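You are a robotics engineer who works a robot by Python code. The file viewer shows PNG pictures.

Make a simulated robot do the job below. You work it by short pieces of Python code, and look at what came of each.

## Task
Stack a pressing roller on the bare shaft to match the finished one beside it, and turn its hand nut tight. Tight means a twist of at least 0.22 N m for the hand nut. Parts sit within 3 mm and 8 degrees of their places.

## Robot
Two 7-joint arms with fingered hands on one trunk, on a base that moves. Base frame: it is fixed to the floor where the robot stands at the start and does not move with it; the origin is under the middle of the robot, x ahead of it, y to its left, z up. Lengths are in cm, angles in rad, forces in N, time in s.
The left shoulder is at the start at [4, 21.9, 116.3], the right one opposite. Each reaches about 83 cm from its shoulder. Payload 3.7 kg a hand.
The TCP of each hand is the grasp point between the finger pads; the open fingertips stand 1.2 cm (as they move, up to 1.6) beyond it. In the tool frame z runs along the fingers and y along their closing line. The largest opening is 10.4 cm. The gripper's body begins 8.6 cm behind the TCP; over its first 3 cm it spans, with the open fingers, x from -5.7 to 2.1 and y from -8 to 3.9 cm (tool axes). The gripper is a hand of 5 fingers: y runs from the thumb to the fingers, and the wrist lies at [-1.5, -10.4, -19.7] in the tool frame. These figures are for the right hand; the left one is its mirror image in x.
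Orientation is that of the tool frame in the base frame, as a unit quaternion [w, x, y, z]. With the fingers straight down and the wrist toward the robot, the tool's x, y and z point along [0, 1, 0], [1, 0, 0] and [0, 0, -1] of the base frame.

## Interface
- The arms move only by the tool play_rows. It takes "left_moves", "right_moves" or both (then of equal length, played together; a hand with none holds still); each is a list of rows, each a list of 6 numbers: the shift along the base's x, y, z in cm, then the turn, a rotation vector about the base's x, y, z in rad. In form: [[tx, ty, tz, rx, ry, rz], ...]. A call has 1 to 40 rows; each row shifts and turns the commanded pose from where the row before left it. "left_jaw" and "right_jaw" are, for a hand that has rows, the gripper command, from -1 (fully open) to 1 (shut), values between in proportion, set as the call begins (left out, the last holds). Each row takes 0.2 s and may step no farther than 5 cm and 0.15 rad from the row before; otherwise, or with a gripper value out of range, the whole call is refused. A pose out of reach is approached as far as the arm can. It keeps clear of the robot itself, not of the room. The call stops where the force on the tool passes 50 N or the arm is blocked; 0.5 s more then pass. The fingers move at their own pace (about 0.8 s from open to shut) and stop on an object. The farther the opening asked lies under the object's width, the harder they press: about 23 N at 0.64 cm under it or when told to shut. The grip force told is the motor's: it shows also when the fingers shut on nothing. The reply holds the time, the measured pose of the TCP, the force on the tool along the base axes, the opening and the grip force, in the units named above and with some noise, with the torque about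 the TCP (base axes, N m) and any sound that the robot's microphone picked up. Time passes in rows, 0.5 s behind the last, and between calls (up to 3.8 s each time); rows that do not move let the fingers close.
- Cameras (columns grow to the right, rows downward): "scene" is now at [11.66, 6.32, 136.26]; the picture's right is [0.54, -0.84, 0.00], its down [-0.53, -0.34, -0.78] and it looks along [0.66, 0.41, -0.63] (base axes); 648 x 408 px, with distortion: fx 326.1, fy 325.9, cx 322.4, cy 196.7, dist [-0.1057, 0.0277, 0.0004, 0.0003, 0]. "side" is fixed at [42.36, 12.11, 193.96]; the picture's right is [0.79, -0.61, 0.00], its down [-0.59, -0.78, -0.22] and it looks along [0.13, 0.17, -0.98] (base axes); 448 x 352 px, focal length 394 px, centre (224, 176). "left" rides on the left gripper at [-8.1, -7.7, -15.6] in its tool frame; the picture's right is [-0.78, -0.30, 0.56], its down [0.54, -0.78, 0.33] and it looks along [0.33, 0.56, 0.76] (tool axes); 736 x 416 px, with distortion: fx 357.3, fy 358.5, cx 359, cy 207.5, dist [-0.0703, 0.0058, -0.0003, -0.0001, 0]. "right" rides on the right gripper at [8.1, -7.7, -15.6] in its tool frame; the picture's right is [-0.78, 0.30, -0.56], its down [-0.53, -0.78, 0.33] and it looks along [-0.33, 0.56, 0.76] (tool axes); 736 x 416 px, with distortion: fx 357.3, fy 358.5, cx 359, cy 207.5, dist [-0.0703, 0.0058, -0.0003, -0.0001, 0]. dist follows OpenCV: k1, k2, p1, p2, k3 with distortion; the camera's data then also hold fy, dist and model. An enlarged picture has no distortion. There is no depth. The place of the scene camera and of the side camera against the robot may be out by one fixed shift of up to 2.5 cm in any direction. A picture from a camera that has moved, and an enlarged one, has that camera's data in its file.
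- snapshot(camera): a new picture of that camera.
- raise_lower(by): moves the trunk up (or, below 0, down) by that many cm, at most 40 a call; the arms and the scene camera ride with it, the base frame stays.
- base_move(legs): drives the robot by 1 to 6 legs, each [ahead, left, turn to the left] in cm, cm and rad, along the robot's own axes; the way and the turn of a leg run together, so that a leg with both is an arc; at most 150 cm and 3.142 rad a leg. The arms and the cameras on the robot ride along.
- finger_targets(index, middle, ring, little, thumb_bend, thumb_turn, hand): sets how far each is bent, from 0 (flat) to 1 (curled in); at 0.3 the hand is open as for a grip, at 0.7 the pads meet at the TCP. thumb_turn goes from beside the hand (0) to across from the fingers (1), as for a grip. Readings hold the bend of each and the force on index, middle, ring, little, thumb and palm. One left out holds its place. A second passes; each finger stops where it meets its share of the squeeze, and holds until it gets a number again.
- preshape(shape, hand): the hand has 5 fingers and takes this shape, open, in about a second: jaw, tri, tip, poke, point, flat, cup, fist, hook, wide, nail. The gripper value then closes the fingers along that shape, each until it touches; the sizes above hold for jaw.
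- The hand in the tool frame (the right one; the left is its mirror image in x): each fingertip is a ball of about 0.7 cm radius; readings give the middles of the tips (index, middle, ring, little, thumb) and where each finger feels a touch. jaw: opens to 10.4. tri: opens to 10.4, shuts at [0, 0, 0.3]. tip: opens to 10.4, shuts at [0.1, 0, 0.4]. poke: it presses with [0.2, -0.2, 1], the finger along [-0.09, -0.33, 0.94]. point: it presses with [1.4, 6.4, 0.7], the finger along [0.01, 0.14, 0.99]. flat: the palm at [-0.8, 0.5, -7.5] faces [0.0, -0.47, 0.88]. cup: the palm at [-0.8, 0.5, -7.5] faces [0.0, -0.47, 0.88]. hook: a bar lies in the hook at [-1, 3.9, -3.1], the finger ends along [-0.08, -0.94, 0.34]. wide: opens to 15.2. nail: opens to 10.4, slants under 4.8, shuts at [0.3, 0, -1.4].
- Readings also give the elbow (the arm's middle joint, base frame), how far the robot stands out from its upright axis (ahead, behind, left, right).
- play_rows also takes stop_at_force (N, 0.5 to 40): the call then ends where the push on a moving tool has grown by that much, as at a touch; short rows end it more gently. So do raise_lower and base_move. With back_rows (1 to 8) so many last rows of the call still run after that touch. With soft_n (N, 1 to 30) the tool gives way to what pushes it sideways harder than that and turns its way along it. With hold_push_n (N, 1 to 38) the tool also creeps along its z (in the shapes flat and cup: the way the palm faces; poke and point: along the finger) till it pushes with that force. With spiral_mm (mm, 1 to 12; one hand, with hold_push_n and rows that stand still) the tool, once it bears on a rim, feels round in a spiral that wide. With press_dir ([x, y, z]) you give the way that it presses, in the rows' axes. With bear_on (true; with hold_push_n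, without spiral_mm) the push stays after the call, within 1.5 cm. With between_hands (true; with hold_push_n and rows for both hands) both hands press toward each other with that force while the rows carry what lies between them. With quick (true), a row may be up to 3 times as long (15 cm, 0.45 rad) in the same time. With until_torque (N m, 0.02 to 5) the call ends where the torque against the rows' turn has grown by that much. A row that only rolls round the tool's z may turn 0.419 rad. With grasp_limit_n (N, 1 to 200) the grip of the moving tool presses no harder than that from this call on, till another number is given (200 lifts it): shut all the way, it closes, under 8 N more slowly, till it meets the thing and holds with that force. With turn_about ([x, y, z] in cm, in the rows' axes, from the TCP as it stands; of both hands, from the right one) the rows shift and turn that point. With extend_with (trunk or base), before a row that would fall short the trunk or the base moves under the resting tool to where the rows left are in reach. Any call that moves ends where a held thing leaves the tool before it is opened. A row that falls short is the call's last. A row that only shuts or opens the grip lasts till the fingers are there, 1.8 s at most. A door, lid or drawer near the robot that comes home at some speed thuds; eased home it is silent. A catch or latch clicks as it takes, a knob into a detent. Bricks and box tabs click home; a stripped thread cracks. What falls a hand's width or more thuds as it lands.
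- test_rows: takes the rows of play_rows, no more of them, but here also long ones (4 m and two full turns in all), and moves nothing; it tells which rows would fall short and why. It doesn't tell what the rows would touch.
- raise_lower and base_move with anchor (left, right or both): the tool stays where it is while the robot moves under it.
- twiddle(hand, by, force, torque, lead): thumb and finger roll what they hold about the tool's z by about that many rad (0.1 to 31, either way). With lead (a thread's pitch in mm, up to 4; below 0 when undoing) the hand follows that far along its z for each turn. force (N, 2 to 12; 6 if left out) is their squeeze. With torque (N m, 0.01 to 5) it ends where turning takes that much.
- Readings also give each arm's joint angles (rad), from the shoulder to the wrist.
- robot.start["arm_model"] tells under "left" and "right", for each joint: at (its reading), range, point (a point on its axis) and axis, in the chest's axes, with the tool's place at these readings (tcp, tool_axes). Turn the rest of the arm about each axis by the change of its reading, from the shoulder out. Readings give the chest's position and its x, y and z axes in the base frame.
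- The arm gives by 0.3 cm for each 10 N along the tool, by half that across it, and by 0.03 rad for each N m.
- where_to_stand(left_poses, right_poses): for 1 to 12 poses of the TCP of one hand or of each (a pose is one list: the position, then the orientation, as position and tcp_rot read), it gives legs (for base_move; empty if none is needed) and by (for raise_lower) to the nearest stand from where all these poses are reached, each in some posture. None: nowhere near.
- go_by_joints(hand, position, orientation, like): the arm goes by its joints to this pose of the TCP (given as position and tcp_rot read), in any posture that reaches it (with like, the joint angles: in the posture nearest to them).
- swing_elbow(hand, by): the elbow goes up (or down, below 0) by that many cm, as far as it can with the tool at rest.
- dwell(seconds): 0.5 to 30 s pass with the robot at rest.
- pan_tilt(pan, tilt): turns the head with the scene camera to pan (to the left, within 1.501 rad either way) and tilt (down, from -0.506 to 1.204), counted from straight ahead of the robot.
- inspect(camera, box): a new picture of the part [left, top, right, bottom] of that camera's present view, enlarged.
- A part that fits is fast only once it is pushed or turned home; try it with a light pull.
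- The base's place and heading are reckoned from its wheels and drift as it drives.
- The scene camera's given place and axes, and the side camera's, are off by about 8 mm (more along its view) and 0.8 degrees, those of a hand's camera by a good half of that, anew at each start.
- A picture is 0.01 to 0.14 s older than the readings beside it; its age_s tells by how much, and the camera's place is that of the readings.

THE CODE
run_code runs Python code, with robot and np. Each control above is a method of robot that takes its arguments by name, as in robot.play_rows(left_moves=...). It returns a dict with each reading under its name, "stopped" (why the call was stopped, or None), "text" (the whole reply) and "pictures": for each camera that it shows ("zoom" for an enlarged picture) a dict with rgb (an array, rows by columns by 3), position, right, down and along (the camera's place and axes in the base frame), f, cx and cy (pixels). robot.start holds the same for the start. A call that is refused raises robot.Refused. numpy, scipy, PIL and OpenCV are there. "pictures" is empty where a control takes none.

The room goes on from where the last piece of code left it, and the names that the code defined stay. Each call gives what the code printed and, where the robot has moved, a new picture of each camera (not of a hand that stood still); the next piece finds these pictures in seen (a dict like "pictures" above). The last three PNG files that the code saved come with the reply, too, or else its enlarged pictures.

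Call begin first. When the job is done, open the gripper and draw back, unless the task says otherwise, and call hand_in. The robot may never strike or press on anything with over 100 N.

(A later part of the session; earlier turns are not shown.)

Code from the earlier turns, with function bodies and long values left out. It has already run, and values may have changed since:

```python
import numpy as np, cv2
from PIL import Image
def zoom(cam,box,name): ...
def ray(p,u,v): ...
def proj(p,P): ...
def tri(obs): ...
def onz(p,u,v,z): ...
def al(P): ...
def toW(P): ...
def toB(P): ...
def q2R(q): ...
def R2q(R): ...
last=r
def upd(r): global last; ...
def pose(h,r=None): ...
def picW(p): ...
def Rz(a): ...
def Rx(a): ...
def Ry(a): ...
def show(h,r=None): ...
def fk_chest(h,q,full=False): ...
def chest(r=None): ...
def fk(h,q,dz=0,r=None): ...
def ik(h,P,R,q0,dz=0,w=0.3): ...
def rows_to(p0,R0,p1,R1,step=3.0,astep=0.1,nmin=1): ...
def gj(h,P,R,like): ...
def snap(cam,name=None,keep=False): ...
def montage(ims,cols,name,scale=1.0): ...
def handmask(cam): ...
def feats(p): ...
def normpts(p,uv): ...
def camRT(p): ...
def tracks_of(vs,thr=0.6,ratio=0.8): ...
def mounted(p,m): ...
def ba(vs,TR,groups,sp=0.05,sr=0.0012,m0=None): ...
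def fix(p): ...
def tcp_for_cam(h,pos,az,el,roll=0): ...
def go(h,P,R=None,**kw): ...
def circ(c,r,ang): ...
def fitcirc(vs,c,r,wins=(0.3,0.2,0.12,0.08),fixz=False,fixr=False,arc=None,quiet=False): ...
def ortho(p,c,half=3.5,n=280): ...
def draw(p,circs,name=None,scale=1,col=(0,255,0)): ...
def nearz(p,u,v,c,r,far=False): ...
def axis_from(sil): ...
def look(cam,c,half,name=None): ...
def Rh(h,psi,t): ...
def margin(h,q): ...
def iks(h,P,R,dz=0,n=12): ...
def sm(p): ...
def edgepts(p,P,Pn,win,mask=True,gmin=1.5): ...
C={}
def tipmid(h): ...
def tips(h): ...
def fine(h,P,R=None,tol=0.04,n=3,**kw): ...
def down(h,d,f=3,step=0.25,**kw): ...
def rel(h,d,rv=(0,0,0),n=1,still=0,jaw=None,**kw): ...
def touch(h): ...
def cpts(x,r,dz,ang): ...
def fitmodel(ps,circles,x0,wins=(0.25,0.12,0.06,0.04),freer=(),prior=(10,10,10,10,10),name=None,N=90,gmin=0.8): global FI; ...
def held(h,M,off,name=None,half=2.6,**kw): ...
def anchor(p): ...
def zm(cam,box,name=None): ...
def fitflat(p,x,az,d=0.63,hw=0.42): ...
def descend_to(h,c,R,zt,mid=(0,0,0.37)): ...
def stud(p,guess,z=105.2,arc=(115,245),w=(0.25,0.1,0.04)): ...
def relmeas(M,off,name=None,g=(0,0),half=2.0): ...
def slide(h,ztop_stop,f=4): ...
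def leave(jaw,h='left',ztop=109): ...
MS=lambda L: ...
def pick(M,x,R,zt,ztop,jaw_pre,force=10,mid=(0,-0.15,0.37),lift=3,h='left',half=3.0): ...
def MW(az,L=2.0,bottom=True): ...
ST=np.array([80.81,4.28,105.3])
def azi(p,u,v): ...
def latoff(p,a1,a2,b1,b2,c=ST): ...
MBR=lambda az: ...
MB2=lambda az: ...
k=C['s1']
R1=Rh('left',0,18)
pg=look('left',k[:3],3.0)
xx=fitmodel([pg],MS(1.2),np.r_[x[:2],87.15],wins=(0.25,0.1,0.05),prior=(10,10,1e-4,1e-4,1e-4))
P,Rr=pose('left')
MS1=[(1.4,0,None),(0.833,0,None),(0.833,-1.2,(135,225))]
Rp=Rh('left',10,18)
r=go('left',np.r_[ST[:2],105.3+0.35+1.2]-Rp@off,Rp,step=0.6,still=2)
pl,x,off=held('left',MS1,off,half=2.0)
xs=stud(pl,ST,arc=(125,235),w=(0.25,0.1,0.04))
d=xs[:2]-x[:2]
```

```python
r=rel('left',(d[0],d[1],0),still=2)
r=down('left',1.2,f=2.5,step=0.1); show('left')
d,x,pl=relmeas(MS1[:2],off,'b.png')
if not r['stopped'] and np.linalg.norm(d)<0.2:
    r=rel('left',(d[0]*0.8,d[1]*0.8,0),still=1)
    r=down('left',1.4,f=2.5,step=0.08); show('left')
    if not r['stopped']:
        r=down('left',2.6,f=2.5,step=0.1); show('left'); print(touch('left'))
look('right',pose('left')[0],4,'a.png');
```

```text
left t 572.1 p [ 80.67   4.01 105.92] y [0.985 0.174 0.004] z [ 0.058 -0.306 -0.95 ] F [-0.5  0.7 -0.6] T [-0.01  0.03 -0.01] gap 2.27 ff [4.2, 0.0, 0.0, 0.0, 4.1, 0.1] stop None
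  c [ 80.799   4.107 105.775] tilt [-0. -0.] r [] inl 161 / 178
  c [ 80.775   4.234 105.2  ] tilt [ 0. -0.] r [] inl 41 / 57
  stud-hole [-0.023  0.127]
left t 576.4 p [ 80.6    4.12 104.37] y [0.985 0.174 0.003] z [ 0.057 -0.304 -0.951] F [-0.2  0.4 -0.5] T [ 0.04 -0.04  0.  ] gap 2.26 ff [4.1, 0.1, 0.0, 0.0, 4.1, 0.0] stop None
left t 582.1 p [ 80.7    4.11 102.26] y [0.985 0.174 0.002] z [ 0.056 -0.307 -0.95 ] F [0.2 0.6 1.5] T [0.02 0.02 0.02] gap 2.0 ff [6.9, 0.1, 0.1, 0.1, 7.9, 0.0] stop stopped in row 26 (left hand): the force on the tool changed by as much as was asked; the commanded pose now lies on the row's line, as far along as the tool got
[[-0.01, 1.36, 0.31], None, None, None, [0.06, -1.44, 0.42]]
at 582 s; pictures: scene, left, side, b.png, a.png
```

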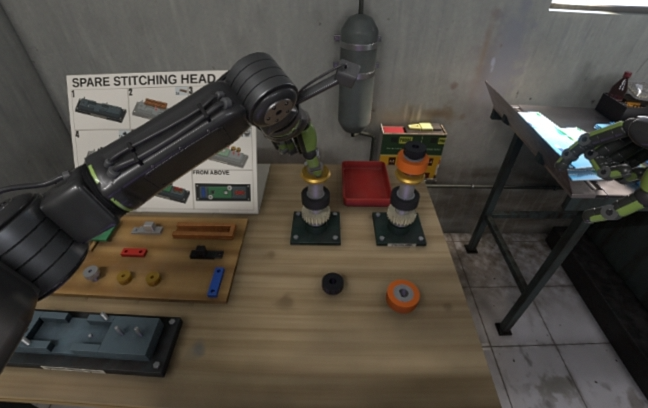

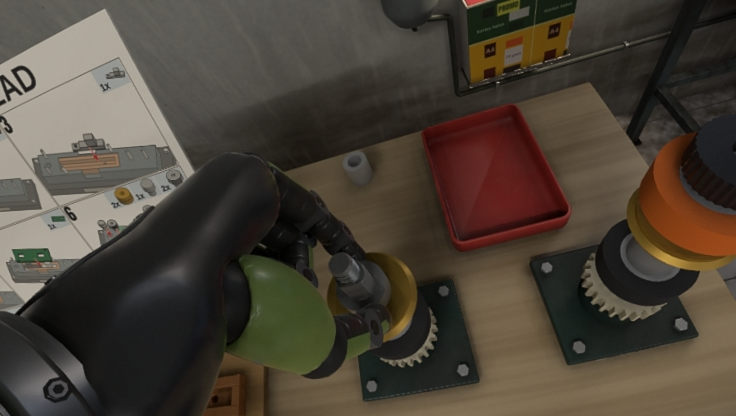

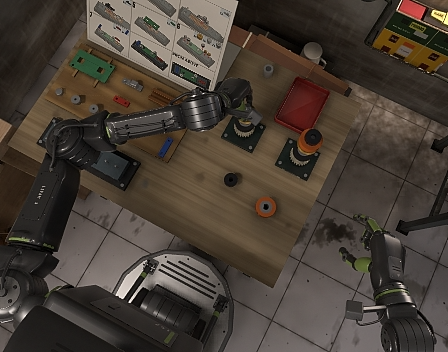

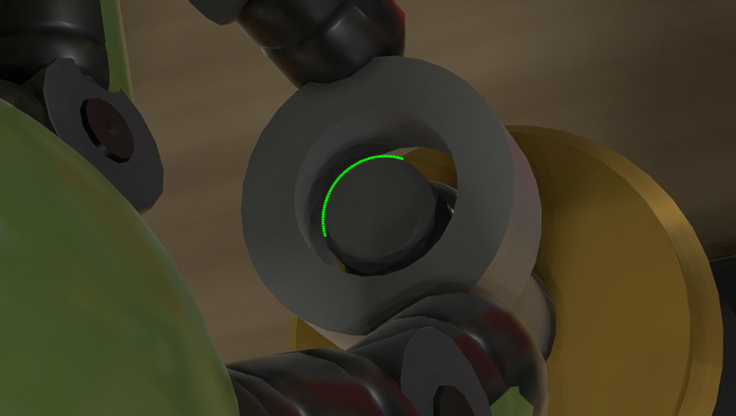

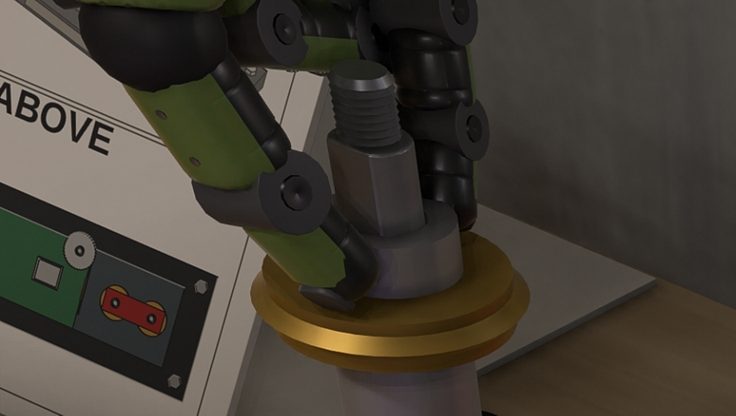

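```python
r=rel('left',(0,0,0.05),still=1)
leave(0.0)
k=C['orange']; Ro=Rh('left',-60,22)
r=go('left',(68,2,109),Rh('left',-15,22),jaw=-0.45)
r=go('left',(63,-9,104),Ro)
r=go('left',np.array([k[0],k[1],90.5])-Ro@[0,0,0.37],Ro,step=2,still=2); show('left'); print(toW(r['left_elbow']),r['left_joint angles'])
pg=look('left',k[:3],3.3)
x=fitmodel([pg],MW(105,bottom=False),[k[0],k[1],87.95],wins=(0.25,0.1,0.05),prior=(10,10,1e-4,1e-4,1e-4),name='a.png'); az=fitflat(pg,x,105)
off=pick(MW(105,bottom=False),x,Ro,87.3,87.95,-0.25,force=12,half=3.3,mid=(0,-0.03,0.37))
pl,x,off=held('left',MW(105),off,'b.png',half=3.2); print(off); az=fitflat(pl,x,105)
```

```text
left t 584.7 p [ 80.58   4.29 102.2 ] y [0.985 0.174 0.003] z [ 0.057 -0.308 -0.95 ] F [ 0.2  0.1 -0.2] T [-0.    0.01  0.02] gap 5.26 ff [0.0, 0.1, 0.0, 0.0, 0.0, 0.0] stop None
left t 587.2 p [ 80.81   4.58 109.  ] y [0.985 0.174 0.002] z [ 0.056 -0.307 -0.95 ] F [-0.2 -0.2  0.2] T [-0.    0.01 -0.01] gap 5.26 ff [0.1, 0.1, 0.1, 0.1, 0.1, 0.0] stop None
left t 592.6 p [ 63.96 -10.54  90.65] y [ 0.5   -0.866  0.001] z [-0.325 -0.189 -0.927] F [-0.2  0.2  0.4] T [0.02 0.01 0.03] gap 7.57 ff [0.1, 0.0, 0.0, 0.0, 0.0, 0.1] stop None
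[ 50.991  27.554 102.63 ] [1.098, 0.145, -1.129, 1.386, 1.351, -1.134, 0.117]
  c [ 63.887 -10.801  87.95 ] tilt [0. 0.] r [] inl 226 / 242
  flat az 105.02 d 0.631 n 30 med 0.0007
left t 594.6 p [ 64.21 -10.63  87.72] y [ 0.5   -0.866  0.001] z [-0.325 -0.189 -0.927] F [-0.  -0.3  0.9] T [ 0.02 -0.02  0.  ] gap 7.57 ff [0.1, 0.0, 0.0, 0.1, 0.0, 0.1] stop None
[[ 66.342 -14.489  87.337]
 [ 61.704  -6.682  87.461]] None
  c [ 64.034 -10.741  87.95 ] tilt [0. 0.] r [] inl 197 / 235
  residual [-0.04  -0.071]
left t 598.3 p [ 64.17 -10.72  87.67] y [ 0.5   -0.866  0.001] z [-0.325 -0.189 -0.927] F [0.9 1.4 0.6] T [-0.02 -0.    0.01] gap 4.58 ff [11.2, 0.0, 0.0, 0.0, 11.2, 0.0] stop None
[[0.01, 2.84, 0.47], [0.97, -0.3, -5.93], [2.5, -0.52, -6.5], [3.69, -0.66, -6.94], [-0.01, -3.22, 0.28]] [[0.01, 2.52, 0.41], None, None, None, [0.05, -2.74, 0.33]] 11.8
left t 599.7 p [ 64.09 -10.69  90.79] y [ 0.5   -0.866  0.001] z [-0.325 -0.189 -0.927] F [ 0.1 -0.3 -1.2] T [-0.02 -0.01  0.02] gap 4.58 ff [11.1, 0.0, 0.1, 0.0, 11.1, 0.0] stop None
  c [ 64.023 -10.81   90.983] tilt [ 0.23 -0.19] r [] inl 218 / 246
[-0.181  0.069 -0.135]
  flat az 104.95 d 0.638 n 30 med 0.0001
at 600 s; pictures: scene, left, side, a.png, b.png
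```

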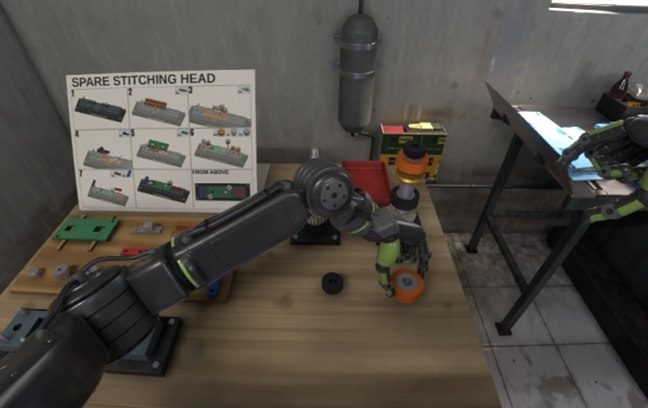

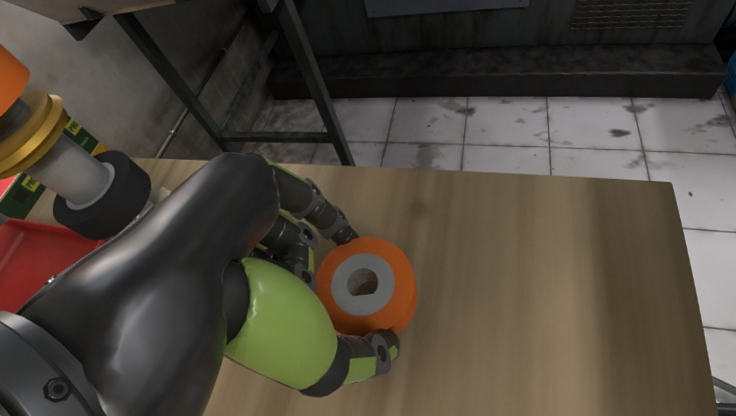

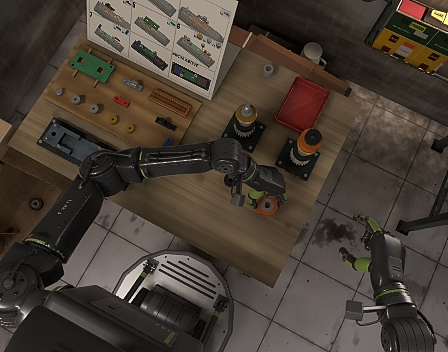

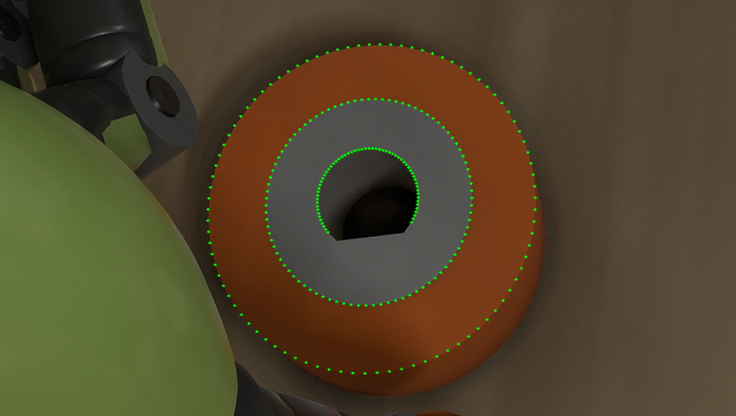

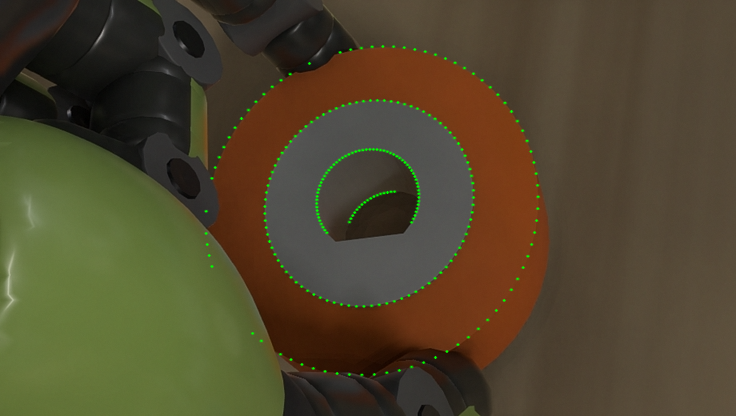

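```python
psi0=np.degrees(np.arctan2(pose('left')[1][1,1],pose('left')[1][0,1])); Rp=Rh('left',psi0+179-az,22); print(psi0+179-az)
r=go('left',(62,-7,100),Rh('left',-50,22),step=2)
r=go('left',(68,2,109.5),Rp,step=2,astep=0.08)
ST=np.array([80.78,4.28,105.3])
r=go('left',np.r_[ST[:2],109]-Rp@off,Rp,step=2,still=1)
r=go('left',np.r_[ST[:2]-[0.08,0],105.3+0.3+2.0]-Rp@off,Rp,step=0.6,still=2); show('left')
pl,x,off=held('left',MW(179),off,half=2.4); print(off); az=fitflat(pl,x,179)
xs=stud(pl,ST,arc=(135,225),w=(0.15,0.08,0.04)); d=xs[:2]-x[:2]; print(d); Image.fromarray(FI[0]).save('a.png')
```

```text
14.022009206323943
left t 607.5 p [ 80.81   4.32 107.36] y [ 0.97   0.244 -0.004] z [ 0.088 -0.366 -0.926] F [-0.1  0.3 -1.4] T [-0.04  0.02  0.02] gap 4.58 ff [11.1, 0.1, 0.0, 0.0, 11.2, 0.0] stop None
  c [ 80.913   4.217 107.544] tilt [0.22 0.47] r [] inl 204 / 235
[-0.183  0.071 -0.124]
  flat az 179.08 d 0.639 n 30 med 0.0003
  c [ 80.856   4.218 105.2  ] tilt [-0.  0.] r [] inl 34 / 39
[-0.057  0.001]
at 608 s; pictures: scene, left, side, a.png
```

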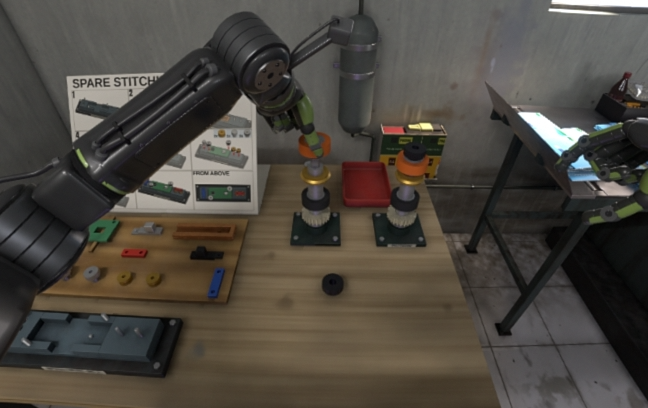

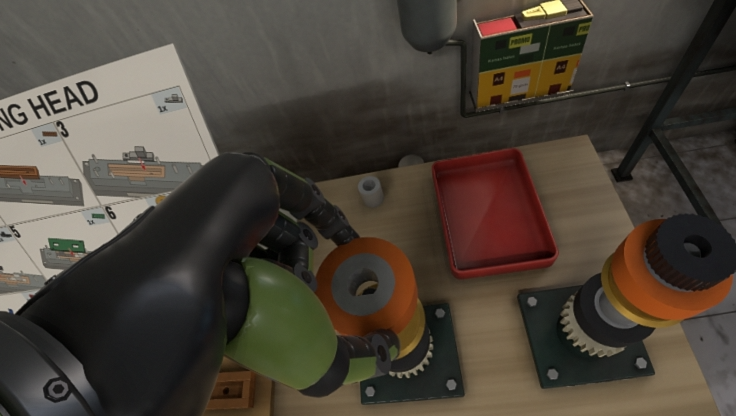

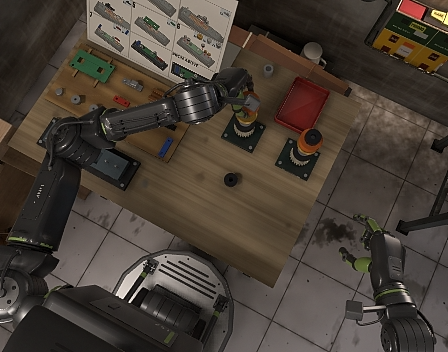

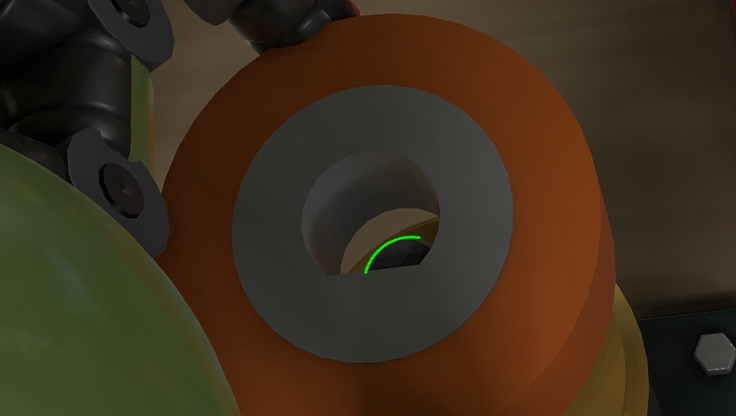

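```python
r=rel('left',(d[0]-0.09,d[1],0),still=2)
r=down('left',1.25,f=3,step=0.1); show('left')
d,x,pl=relmeas(MW(179,bottom=False),off,'b.png',g=(0.08,0))
if not r['stopped'] and np.linalg.norm(d)<0.22:
    r=rel('left',(d[0]*0.85,d[1]*0.85,0),still=1)
    r=down('left',2.6,f=3.5,step=0.08); show('left'); print(touch('left'))
look('right',pose('left')[0],4,'a.png'); look('left',pose('left')[0],3,'c.png');
```

```text
left t 611.0 p [ 80.59   4.32 105.98] y [ 0.97   0.244 -0.004] z [ 0.088 -0.366 -0.926] F [-0.1  0.  -0.9] T [0.   0.03 0.01] gap 4.58 ff [11.2, 0.1, 0.1, 0.0, 11.1, 0.1] stop None
  c [ 80.696   4.227 106.154] tilt [0. 0.] r [] inl 178 / 194
  c [ 80.664   4.264 105.2  ] tilt [ 0. -0.] r [] inl 57 / 57
  stud-hole [-0.032  0.038]
left t 618.2 p [ 80.72   4.36 103.94] y [ 0.97   0.244 -0.004] z [ 0.088 -0.366 -0.926] F [-0.7 -0.3  0.7] T [ 0.02 -0.03  0.  ] gap 4.51 ff [11.3, 0.1, 0.0, 0.0, 11.9, 0.0] stop stopped in row 31 (left hand): the force on the tool changed by as much as was asked; the commanded pose now lies on the row's line, as far along as the tool got
[[0.07, 2.57, 0.41], None, None, None, [0.0, -2.68, 0.31]]
at 618 s; pictures: scene, left, side, b.png, a.png, c.png
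```

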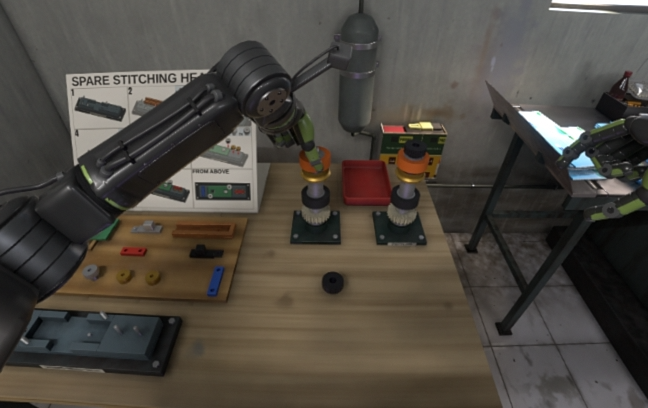

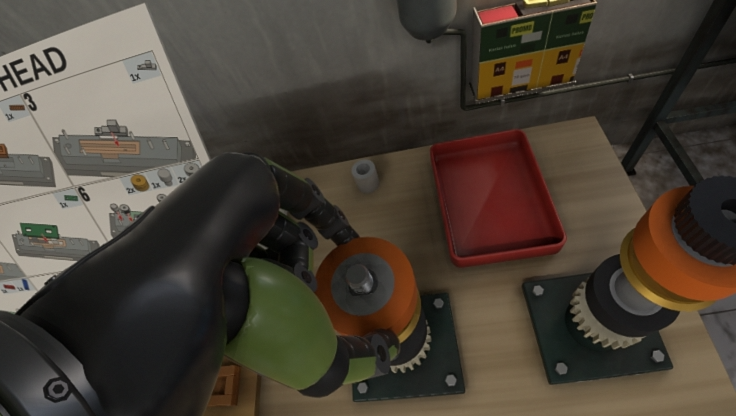

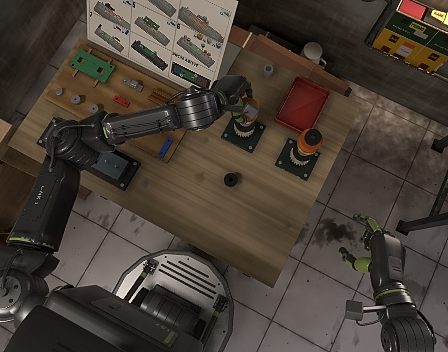

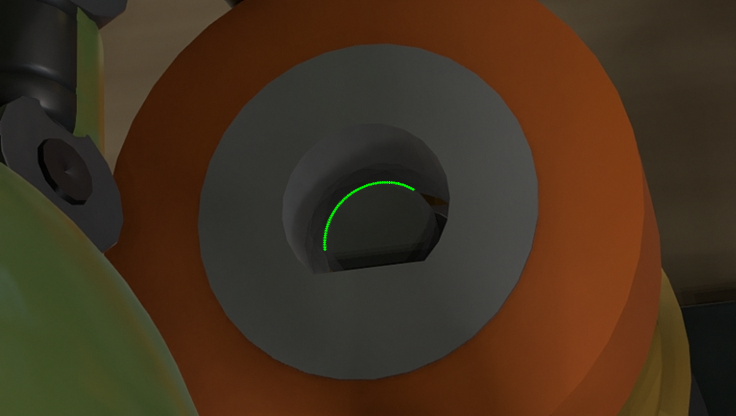

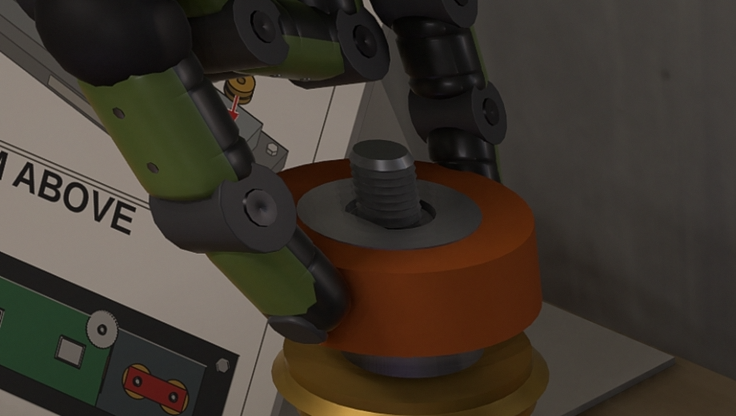

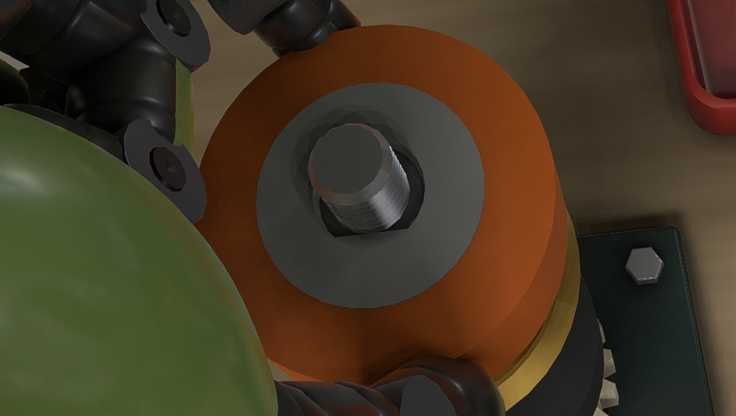

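```python
leave(-0.4)
k=C['nut']; Rn=Rh('left',0,0)
r=go('left',(68,2,106),Rn,jaw=-0.15)
r=go('left',np.array([k[0],k[1],90.5])-Rn@[0,0,0.37],Rn,step=2,still=2); show('left'); print(toW(r['left_elbow']),r['left_joint angles'])
pg=look('left',k[:3],2.6)
x=fitmodel([pg],[(1.87,0,None),(0.58,0,None)],[k[0],k[1],87.95],wins=(0.25,0.1,0.05),freer=(0,1),prior=(10,10,1e-4,1e-4,1e-4),name='a.png',gmin=0.4)
look('right',k[:3],3,'b.png'); look('right',[80.8,-4,100],9,'c.png');
q=np.array(last['left_joint angles'])
for psi in (60,40,20,0,-20,-40,-60,-80):
    q,e=ik('left',np.array([80.78,4.28,106.5]),Rh('left',psi,0),q); print(psi,q.round(2),round(e,2))
```

```text
left t 619.7 p [ 80.74   4.35 103.91] y [ 0.97   0.244 -0.004] z [ 0.088 -0.366 -0.926] F [ 0.6 -0.8 -0.7] T [-0.05  0.01 -0.02] gap 7.48 ff [0.0, 0.0, 0.1, 0.1, 0.0, 0.1] stop None
left t 621.9 p [ 80.59   4.74 108.96] y [ 0.97   0.244 -0.004] z [ 0.088 -0.366 -0.926] F [ 0.1 -0.5 -0.4] T [0.02 0.01 0.01] gap 7.48 ff [0.0, 0.0, 0.0, 0.0, 0.0, 0.0] stop None
left t 626.7 p [66.22  1.05 90.99] y [ 1.    -0.004 -0.002] z [-0.002 -0.004 -1.   ] F [ 0.2 -0.1  0.1] T [-0.02 -0.02  0.01] gap 6.09 ff [0.1, 0.0, 0.0, 0.0, 0.0, 0.1] stop None
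[ 52.323  31.897 107.72 ] [1.285, 0.288, -1.426, 1.843, 0.675, -1.637, 1.454]
  c [66.477  1.123 87.95 ] tilt [-0.  0.] r [1.872 0.636] inl 128 / 180
60 [ 1.82 -0.23 -1.73  0.54  1.24 -1.79  1.72] 0.01
40 [ 1.86 -0.04 -1.76  0.92  1.28 -1.63  1.61] 0.0
20 [ 1.84  0.11 -1.67  1.12  1.21 -1.48  1.37] 0.0
0 [ 1.77  0.22 -1.56  1.22  1.19 -1.35  1.04] 0.0
-20 [ 1.7   0.29 -1.43  1.23  1.26 -1.24  0.63] 0.0
-40 [ 1.64  0.3  -1.32  1.13  1.43 -1.2   0.14] 0.0
-60 [ 1.61  0.24 -1.23  0.94  1.62 -1.27 -0.37] 0.0
-80 [ 1.63  0.1  -1.16  0.59  1.77 -1.45 -0.9 ] 0.01
at 627 s; pictures: scene, left, side, a.png, b.png, c.png
```

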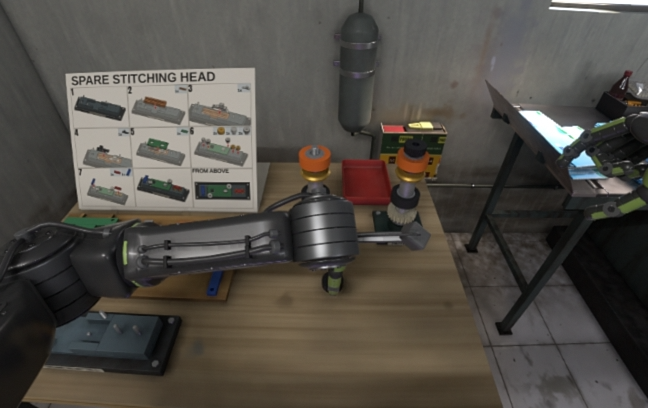

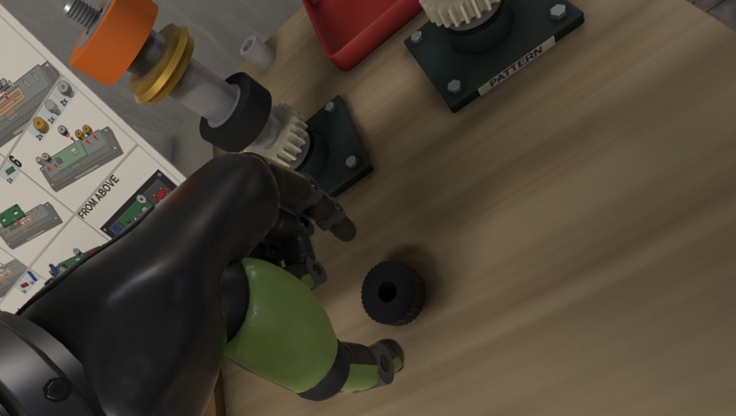

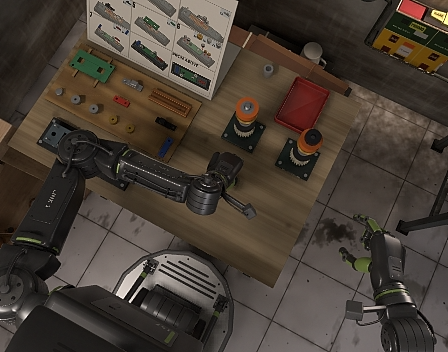

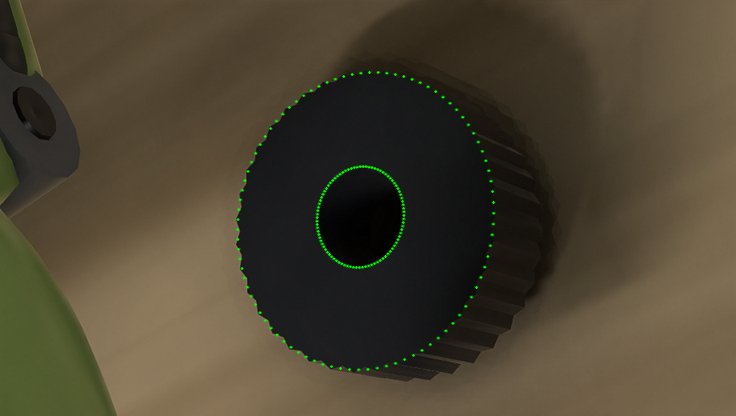

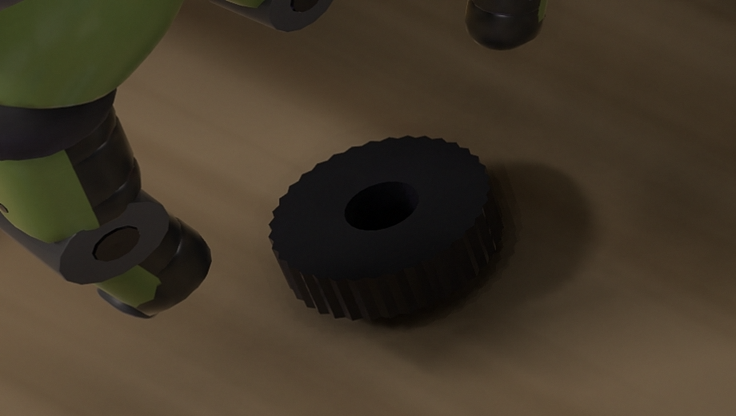

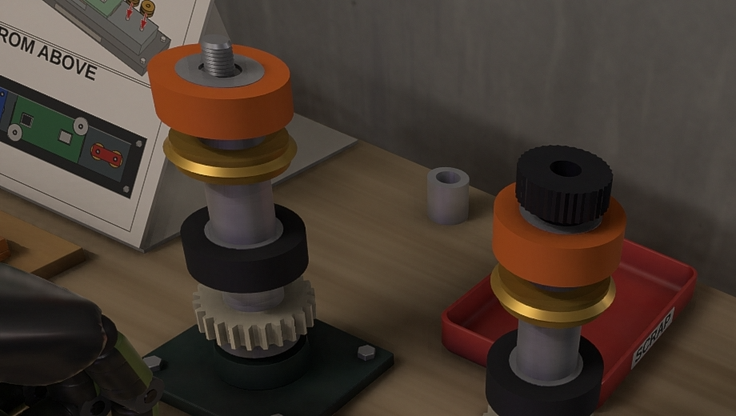

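```python
MN=[(1.872,0,(60,300)),(0.636,0,None)]
off=pick(MN,x,Rn,87.35,87.95,0.05,force=10,half=2.6,mid=(0,0.0,0.37))
pl,x,off=held('left',MN,off,'a.png',half=2.6,gmin=0.4,prior=(10,10,10,0.01,0.01)); print(off)
Rp=Rh('left',30,0)
r=go('left',(68,2,104),Rh('left',10,0),step=2)
r=go('left',(74,3.5,109.5),Rp,step=2)
r=go('left',np.r_[ST[:2],109]-Rp@off,Rp,step=1.5,still=1)
r=go('left',np.r_[ST[:2],105.3+0.5+2.0]-Rp@off,Rp,step=0.6,still=2); show('left'); print(r['left_joint angles'])
pl,x,off=held('left',MN,off,half=3.6,gmin=0.4,prior=(10,10,10,0.01,0.01)); print(off)
draw(pl,[np.r_[x[:3],1.872],np.r_[x[:2],104.15,2.7]],'a.png')
pr=look('right',[ST[0],ST[1],106],2.6,'b.png'); psn=look('scene',[ST[0],ST[1],106],2.6,'c.png')
```

```text
left t 628.9 p [66.55  1.12 87.58] y [1.    0.004 0.005] z [ 0.005  0.003 -1.   ] F [ 0.5 -0.   0.7] T [-0.    0.04 -0.01] gap 6.09 ff [0.1, 0.0, 0.0, 0.0, 0.0, 0.2] stop None
[[70.266  1.108 87.189]
 [62.716  1.06  87.25 ]] None
  c [66.352  1.073 87.95 ] tilt [-0.  0.] r [] inl 107 / 148
  residual [-0.204 -0.051]
left t 632.4 p [66.4   1.19 87.67] y [1.    0.004 0.003] z [ 0.003  0.002 -1.   ] F [-0.3  1.2 -0.1] T [ 0.01  0.02 -0.01] gap 3.19 ff [9.7, 0.1, 0.0, 0.1, 9.7, 0.1] stop None
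[[-0.16, 2.07, 0.36], [0.87, -0.32, -5.9], [2.53, -0.41, -6.54], [3.73, -0.57, -6.93], [0.05, -2.48, 0.26]] [[-0.16, 1.68, 0.44], None, None, None, [0.16, -2.02, 0.31]] 10.1
left t 633.8 p [66.42  0.96 90.88] y [1.    0.004 0.003] z [ 0.003  0.002 -1.   ] F [ 0.2  0.  -0.3] T [ 0.02 -0.02 -0.04] gap 3.19 ff [9.6, 0.0, 0.0, 0.0, 9.5, 0.1] stop None
  c [66.388  0.996 91.187] tilt [-0.66 -0.62] r [] inl 114 / 149
[ 0.041 -0.029 -0.307]
left t 639.9 p [ 80.71   4.04 107.63] y [ 0.867  0.498 -0.001] z [ 0.    -0.003 -1.   ] F [-0.1  0.8 -1. ] T [-0.01  0.    0.03] gap 3.04 ff [9.5, 0.0, 0.0, 0.0, 9.5, 0.0] stop None
[1.801, 0.031, -1.566, 1.016, 1.115, -1.641, 1.454]
  c [ 80.712   4.287 107.75 ] tilt [0.2  0.49] r [] inl 93 / 143
[ 0.217  0.127 -0.121]
at 640 s; pictures: scene, left, side, a.png, b.png, c.png
```

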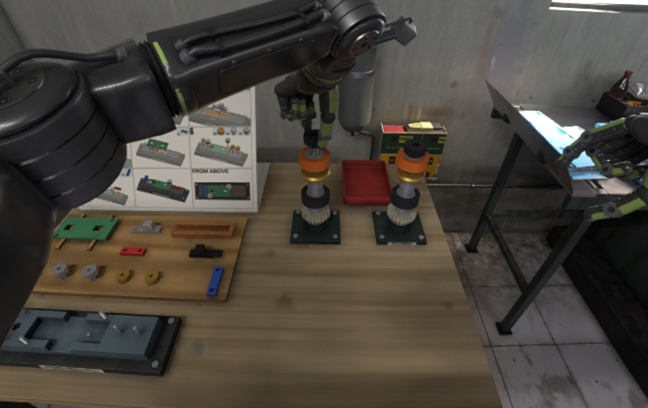

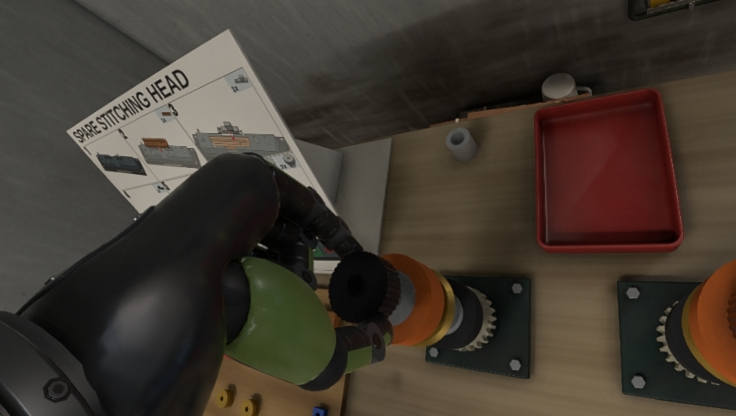

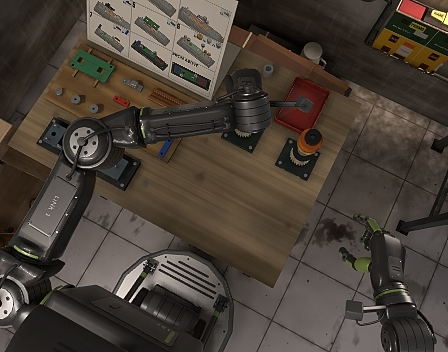

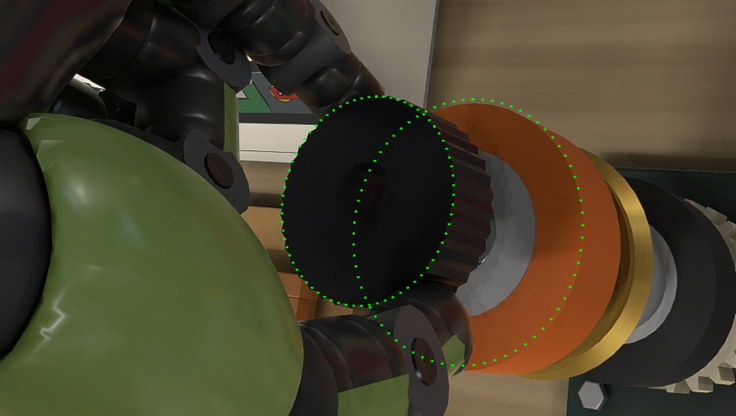

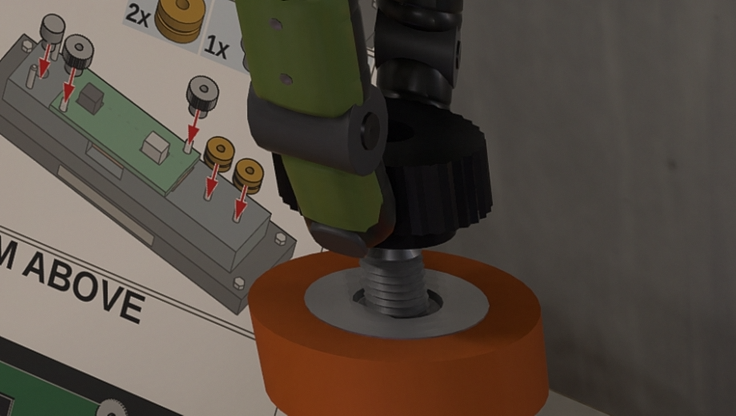

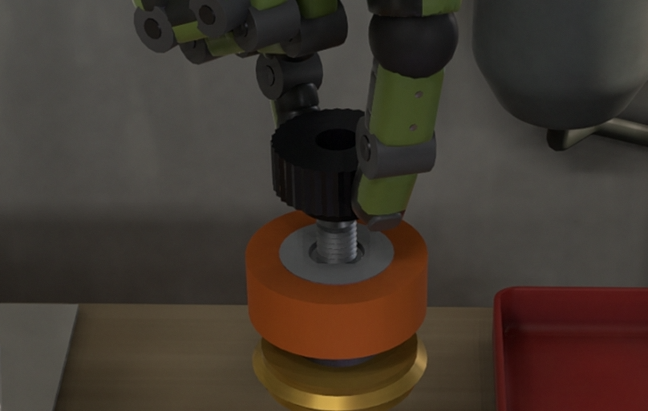

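```python
def latfit(p,zn=107.75,name=None):
    xn=fitmodel([p],[(1.872,0,(60,300)),(1.872,-1.4,(-100,100))],np.r_[ST[:2],zn],wins=(0.3,0.15,0.06),prior=(10,10,0.3,1e-4,1e-4),gmin=0.6); a=FI[0]
    xo=fitmodel([p],[(2.7,0,(-130,130)),(1.7,0,(-130,130))],np.r_[ST[:2],104.15],wins=(0.4,0.2,0.06),prior=(10,10,0.3,1e-4,1e-4),gmin=0.6); b=FI[0]
    v=(xo[:2]-p['position'][:2]); v/=np.linalg.norm(v); n=np.array([-v[1],v[0]])
    return n,(xo[:2]-xn[:2])@n,np.maximum(a,b)
print(latoff(pr,(273,165),(491,170),(249,300),(541,305)))
# scene view: refine its own offset by starting from picked points
def at(p,u,v,z): return onz(p,u,v,z)
for p,un,uo in [(psn,(337,138),(337,253)),(pr,(381,131),(397,301))]:
    a=azi(p,*un); b=azi(p,*uo); print('lat',(b-a)*np.linalg.norm((ST-p['position'])[:2]),np.array([-np.sin(a),np.cos(a)]))
n,e,im=latfit(pr); print(n,e); Image.fromarray(im).save('a.png')
xo=fitmodel([pl],[(2.7,0,(-120,120)),(1.7,0,(-80,80))],np.r_[ST[:2],104.15],wins=(0.3,0.15,0.05),prior=(10,10,10,1e-4,1e-4),name='b.png'); print(xo[:3]-x[:3])
```

```text
widths 3.8591080703655574 5.39711240922505
(array([-0.723,  0.691]), np.float64(0.08720266485330262))
lat 0.06947214619192449 [-0.026  1.   ]
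lat 0.16571956845867117 [-0.723  0.691]
  c [ 80.423   3.927 107.893] tilt [ 0. -0.] r [] inl 27 / 69
  c [ 80.908   4.177 104.21 ] tilt [-0. -0.] r [] inl 87 / 129
[-0.725  0.689] -0.17987612731848351
  c [ 80.618   4.266 104.166] tilt [0. 0.] r [] inl 82 / 93
[-0.094 -0.021 -3.584]
at 640 s; pictures: a.png, b.png
```

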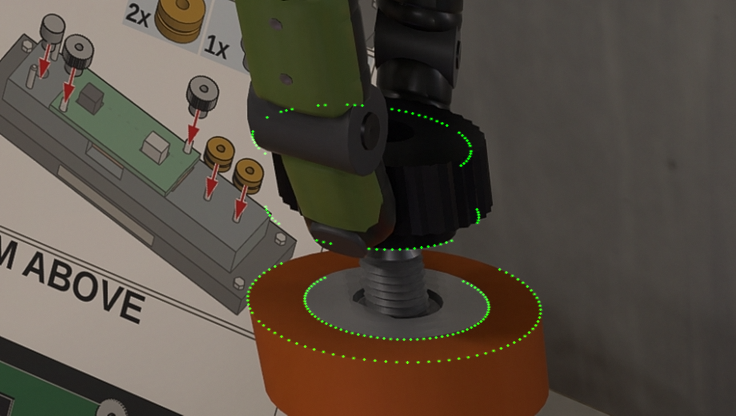

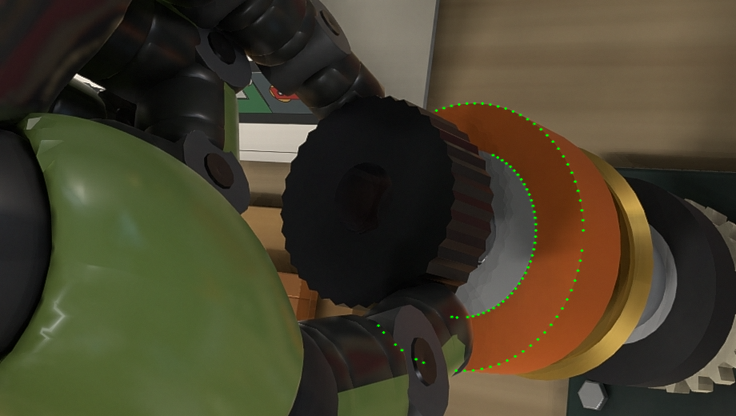

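```python
r=rel('left',(-0.09,0.03,0),still=2); show('left')
r=down('left',1.4,f=2.5,step=0.06); show('left'); print(r['text'].split('\n')[-1])
def nutz(name=None,h='left'):
    P,R=pose(h); pl=look(h,np.r_[ST[:2],P[2]-0.7],3.4)
    xn=fitmodel([pl],MN,P+R@off,wins=(0.3,0.15,0.05),gmin=0.4,prior=(10,10,10,0.01,0.01)); a=FI[0]
    xo=fitmodel([pl],[(2.7,0,(-110,110))],np.r_[ST[:2],104.15],wins=(0.3,0.15,0.05),prior=(10,10,10,1e-4,1e-4))
    if name: Image.fromarray(np.maximum(a,FI[0])).save(name)
    print('  nut-orange',xn[:3]-xo[:3]); return xn,xo
xn,xo=nutz('a.png')
pr=look('right',[ST[0],ST[1],105.5],2.6,'b.png'); psn=look('scene',[ST[0],ST[1],105.5],2.6,'c.png')
```

```text
left t 640.6 p [ 80.76   4.18 107.67] y [0.868 0.497 0.   ] z [ 0.  0. -1.] F [ 0.3  0.6 -1.4] T [-0.03  0.   -0.02] gap 3.04 ff [9.4, 0.0, 0.0, 0.0, 9.5, 0.1] stop None
left t 644.1 p [ 80.71   4.11 106.66] y [ 0.866  0.5   -0.002] z [-0.001 -0.001 -1.   ] F [-0.9  2.  -1.3] T [ 0.01 -0.03 -0.01] gap 3.02 ff [9.6, 0.1, 0.0, 0.0, 9.4, 0.0] stop stopped in row 15 (left hand): the force on the tool changed by as much as was asked; the commanded pose now lies on the row's line, as far along as the tool got
stopped in row 15 (left hand): the force on the tool changed by as much as was asked; the commanded pose now lies on the row's line, as far along as the tool got
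  c [ 80.644   4.325 106.84 ] tilt [0.09 0.07] r [] inl 107 / 150
  c [ 80.661   4.299 104.042] tilt [-0.  0.] r [] inl 46 / 49
  nut-orange [-0.017  0.026  2.798]
at 644 s; pictures: scene, left, side, a.png, b.png, c.png
```

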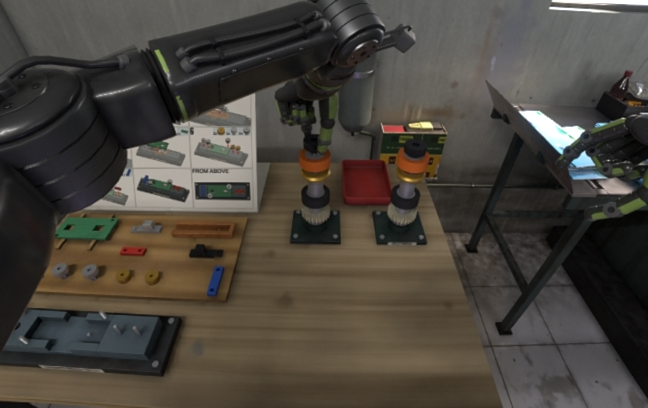

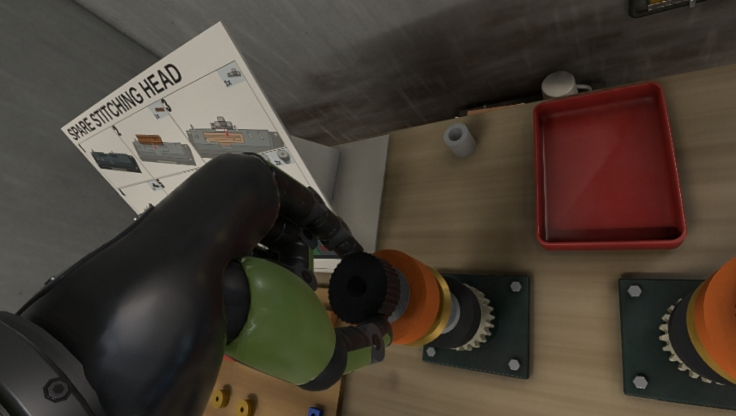

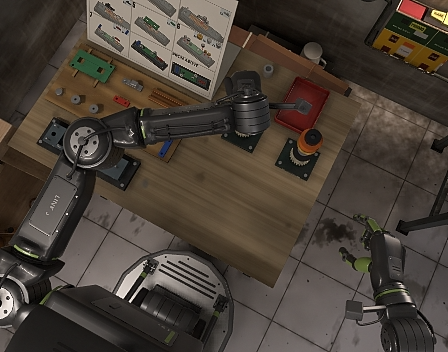

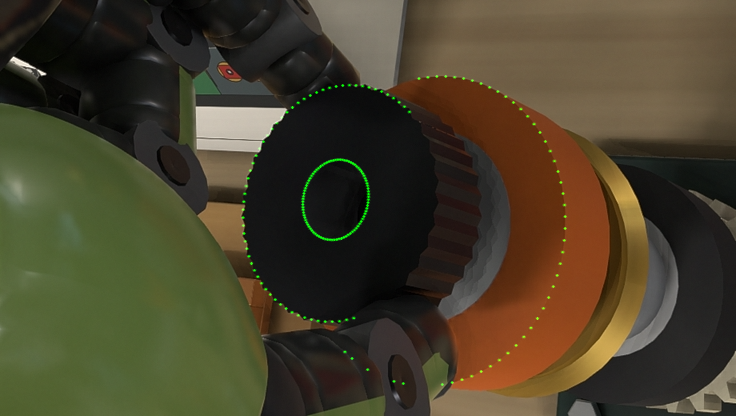

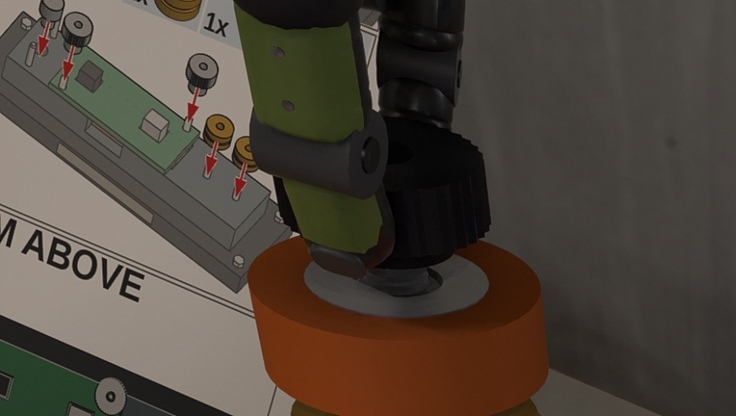

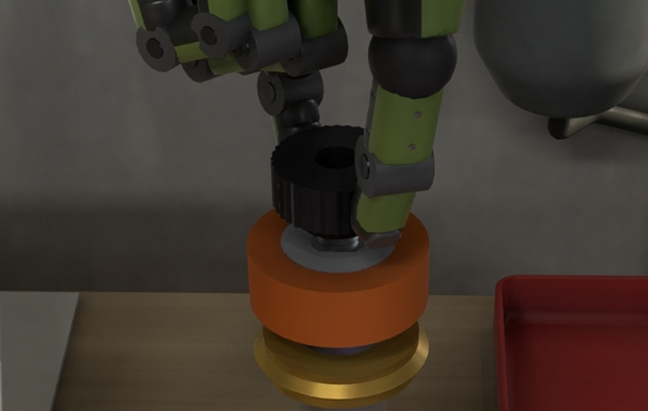

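```python
P,R=pose('left'); offn=(xn[:3]-P)@R; print(offn)
r=upd(robot.play_rows(left_moves=[[0.]*6]*6,hold_push_n=3)); show('left'); print(r.get('left_mean force'))
xn,xo=nutz()
P,R=pose('left'); ta=R@np.array([offn[0],offn[1],0.37])
r=upd(robot.play_rows(left_moves=[[0,0,0,0,0,-0.06]]*24,hold_push_n=3,until_torque=0.12,turn_about=[float(v) for v in toB(ta)])); show('left'); print(r['text'])
xn,xo=nutz('a.png')
pr=look('right',[ST[0],ST[1],105.5],2.6,'b.png')
```

```text
[ 0.219  0.046 -0.18 ]
left t 645.5 p [ 80.73   4.17 106.66] y [0.866 0.5   0.001] z [ 0.001 -0.001 -1.   ] F [-1.3  1.6  2.6] T [0.06 0.01 0.02] gap 3.03 ff [10.3, 0.1, 0.0, 0.1, 9.7, 0.0] stop None
[-0.96, 1.02, 1.66]
  c [ 80.666   4.438 106.86 ] tilt [0.38 0.13] r [] inl 106 / 149
  c [ 80.671   4.364 104.139] tilt [0. 0.] r [] inl 45 / 51
  nut-orange [-0.005  0.074  2.721]
left t 650.7 p [ 80.51   4.06 106.61] y [ 0.606 -0.795  0.007] z [ 0.006 -0.003 -1.   ] F [ 2.5 -1.8  1.7] T [-0.04 -0.    0.05] gap 3.02 ff [11.3, 0.1, 0.1, 0.0, 8.9, 0.0] stop None
time: 650.7
left_position: [70.73, 38.68, 106.61]
left_tcp_rot: [0.002, 0.852, 0.523, 0.003]
left_ft_force: [3.0, -0.5, 1.7]
left_ft_torque: [-0.03, -0.02, 0.05]
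left_finger_gap: 3.02
left_gripper_force: 10.0
left_shape: tip
left_bend: [0.57, 1.0, 1.0, 1.0, 0.57, 1.0]
left_finger forces: [11.3, 0.1, 0.1, 0.0, 8.9, 0.0]
left_fingertips: [[0.08, 2.2, 0.34], [0.87, -0.32, -5.9], [2.5, -0.41, -6.62], [3.73, -0.57, -6.93], [0.05, -2.39, 0.34]]
left_touch: [[-0.04, 1.79, 0.41], -, -, -, [0.2, -1.89, 0.26]]
left_joint angles: [1.613, 0.278, -1.258, 1.058, 1.538, -1.222, -0.155]
left_elbow: [34.17, 51.97, 118.28]
right_position: [68.19, 2.0, 111.93]
right_tcp_rot: [-0.119, 0.443, 0.855, 0.244]
right_ft_force: [0.5, -0.7, 0.1]
right_ft_torque: [-0.01, 0.03, 0.02]
right_finger_gap: 5.7
right_gripper_force: 0.1
right_shape: tip
right_bend: [0.48, 0.93, 0.95, 0.96, 0.48, 1.0]
right_finger forces: [0.0, 0.0, 0.0, 0.0, 0.0, 0.0]
right_fingertips: [[-0.01, 3.53, 0.38], [-0.95, -0.41, -4.67], [-2.46, -0.66, -5.54], [-3.55, -0.78, -6.26], [0.03, -3.69, 0.25]]
right_joint angles: [1.121, 1.662, -0.822, 2.121, 1.775, -0.749, 0.489]
right_elbow: [41.59, -36.26, 117.9]
left joints allow a turn about the tool's z of: [0.524, -2.094]
trunk travel left (down, up): [-39.7, 7.4]
robot x, y, heading: [15.35, 10.7, 0.45]
stands out: [68.4, 34.5, 36.2, 60.4]
chest position: [15.57, 10.59, 116.01]
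chest axes: [[0.9007, 0.4345, -0.0024], [-0.4344, 0.9007, 0.0018], [0.003, -0.0006, 1.0]]
head pan, tilt: [-0.002, 0.702]
  c [ 80.715   4.105 106.924] tilt [-0.14  0.25] r [] inl 111 / 150
  c [ 80.746   4.111 104.121] tilt [-0.  0.] r [] inl 43 / 47
  nut-orange [-0.031 -0.006  2.803]
at 651 s; pictures: scene, left, side, a.png, b.png
```

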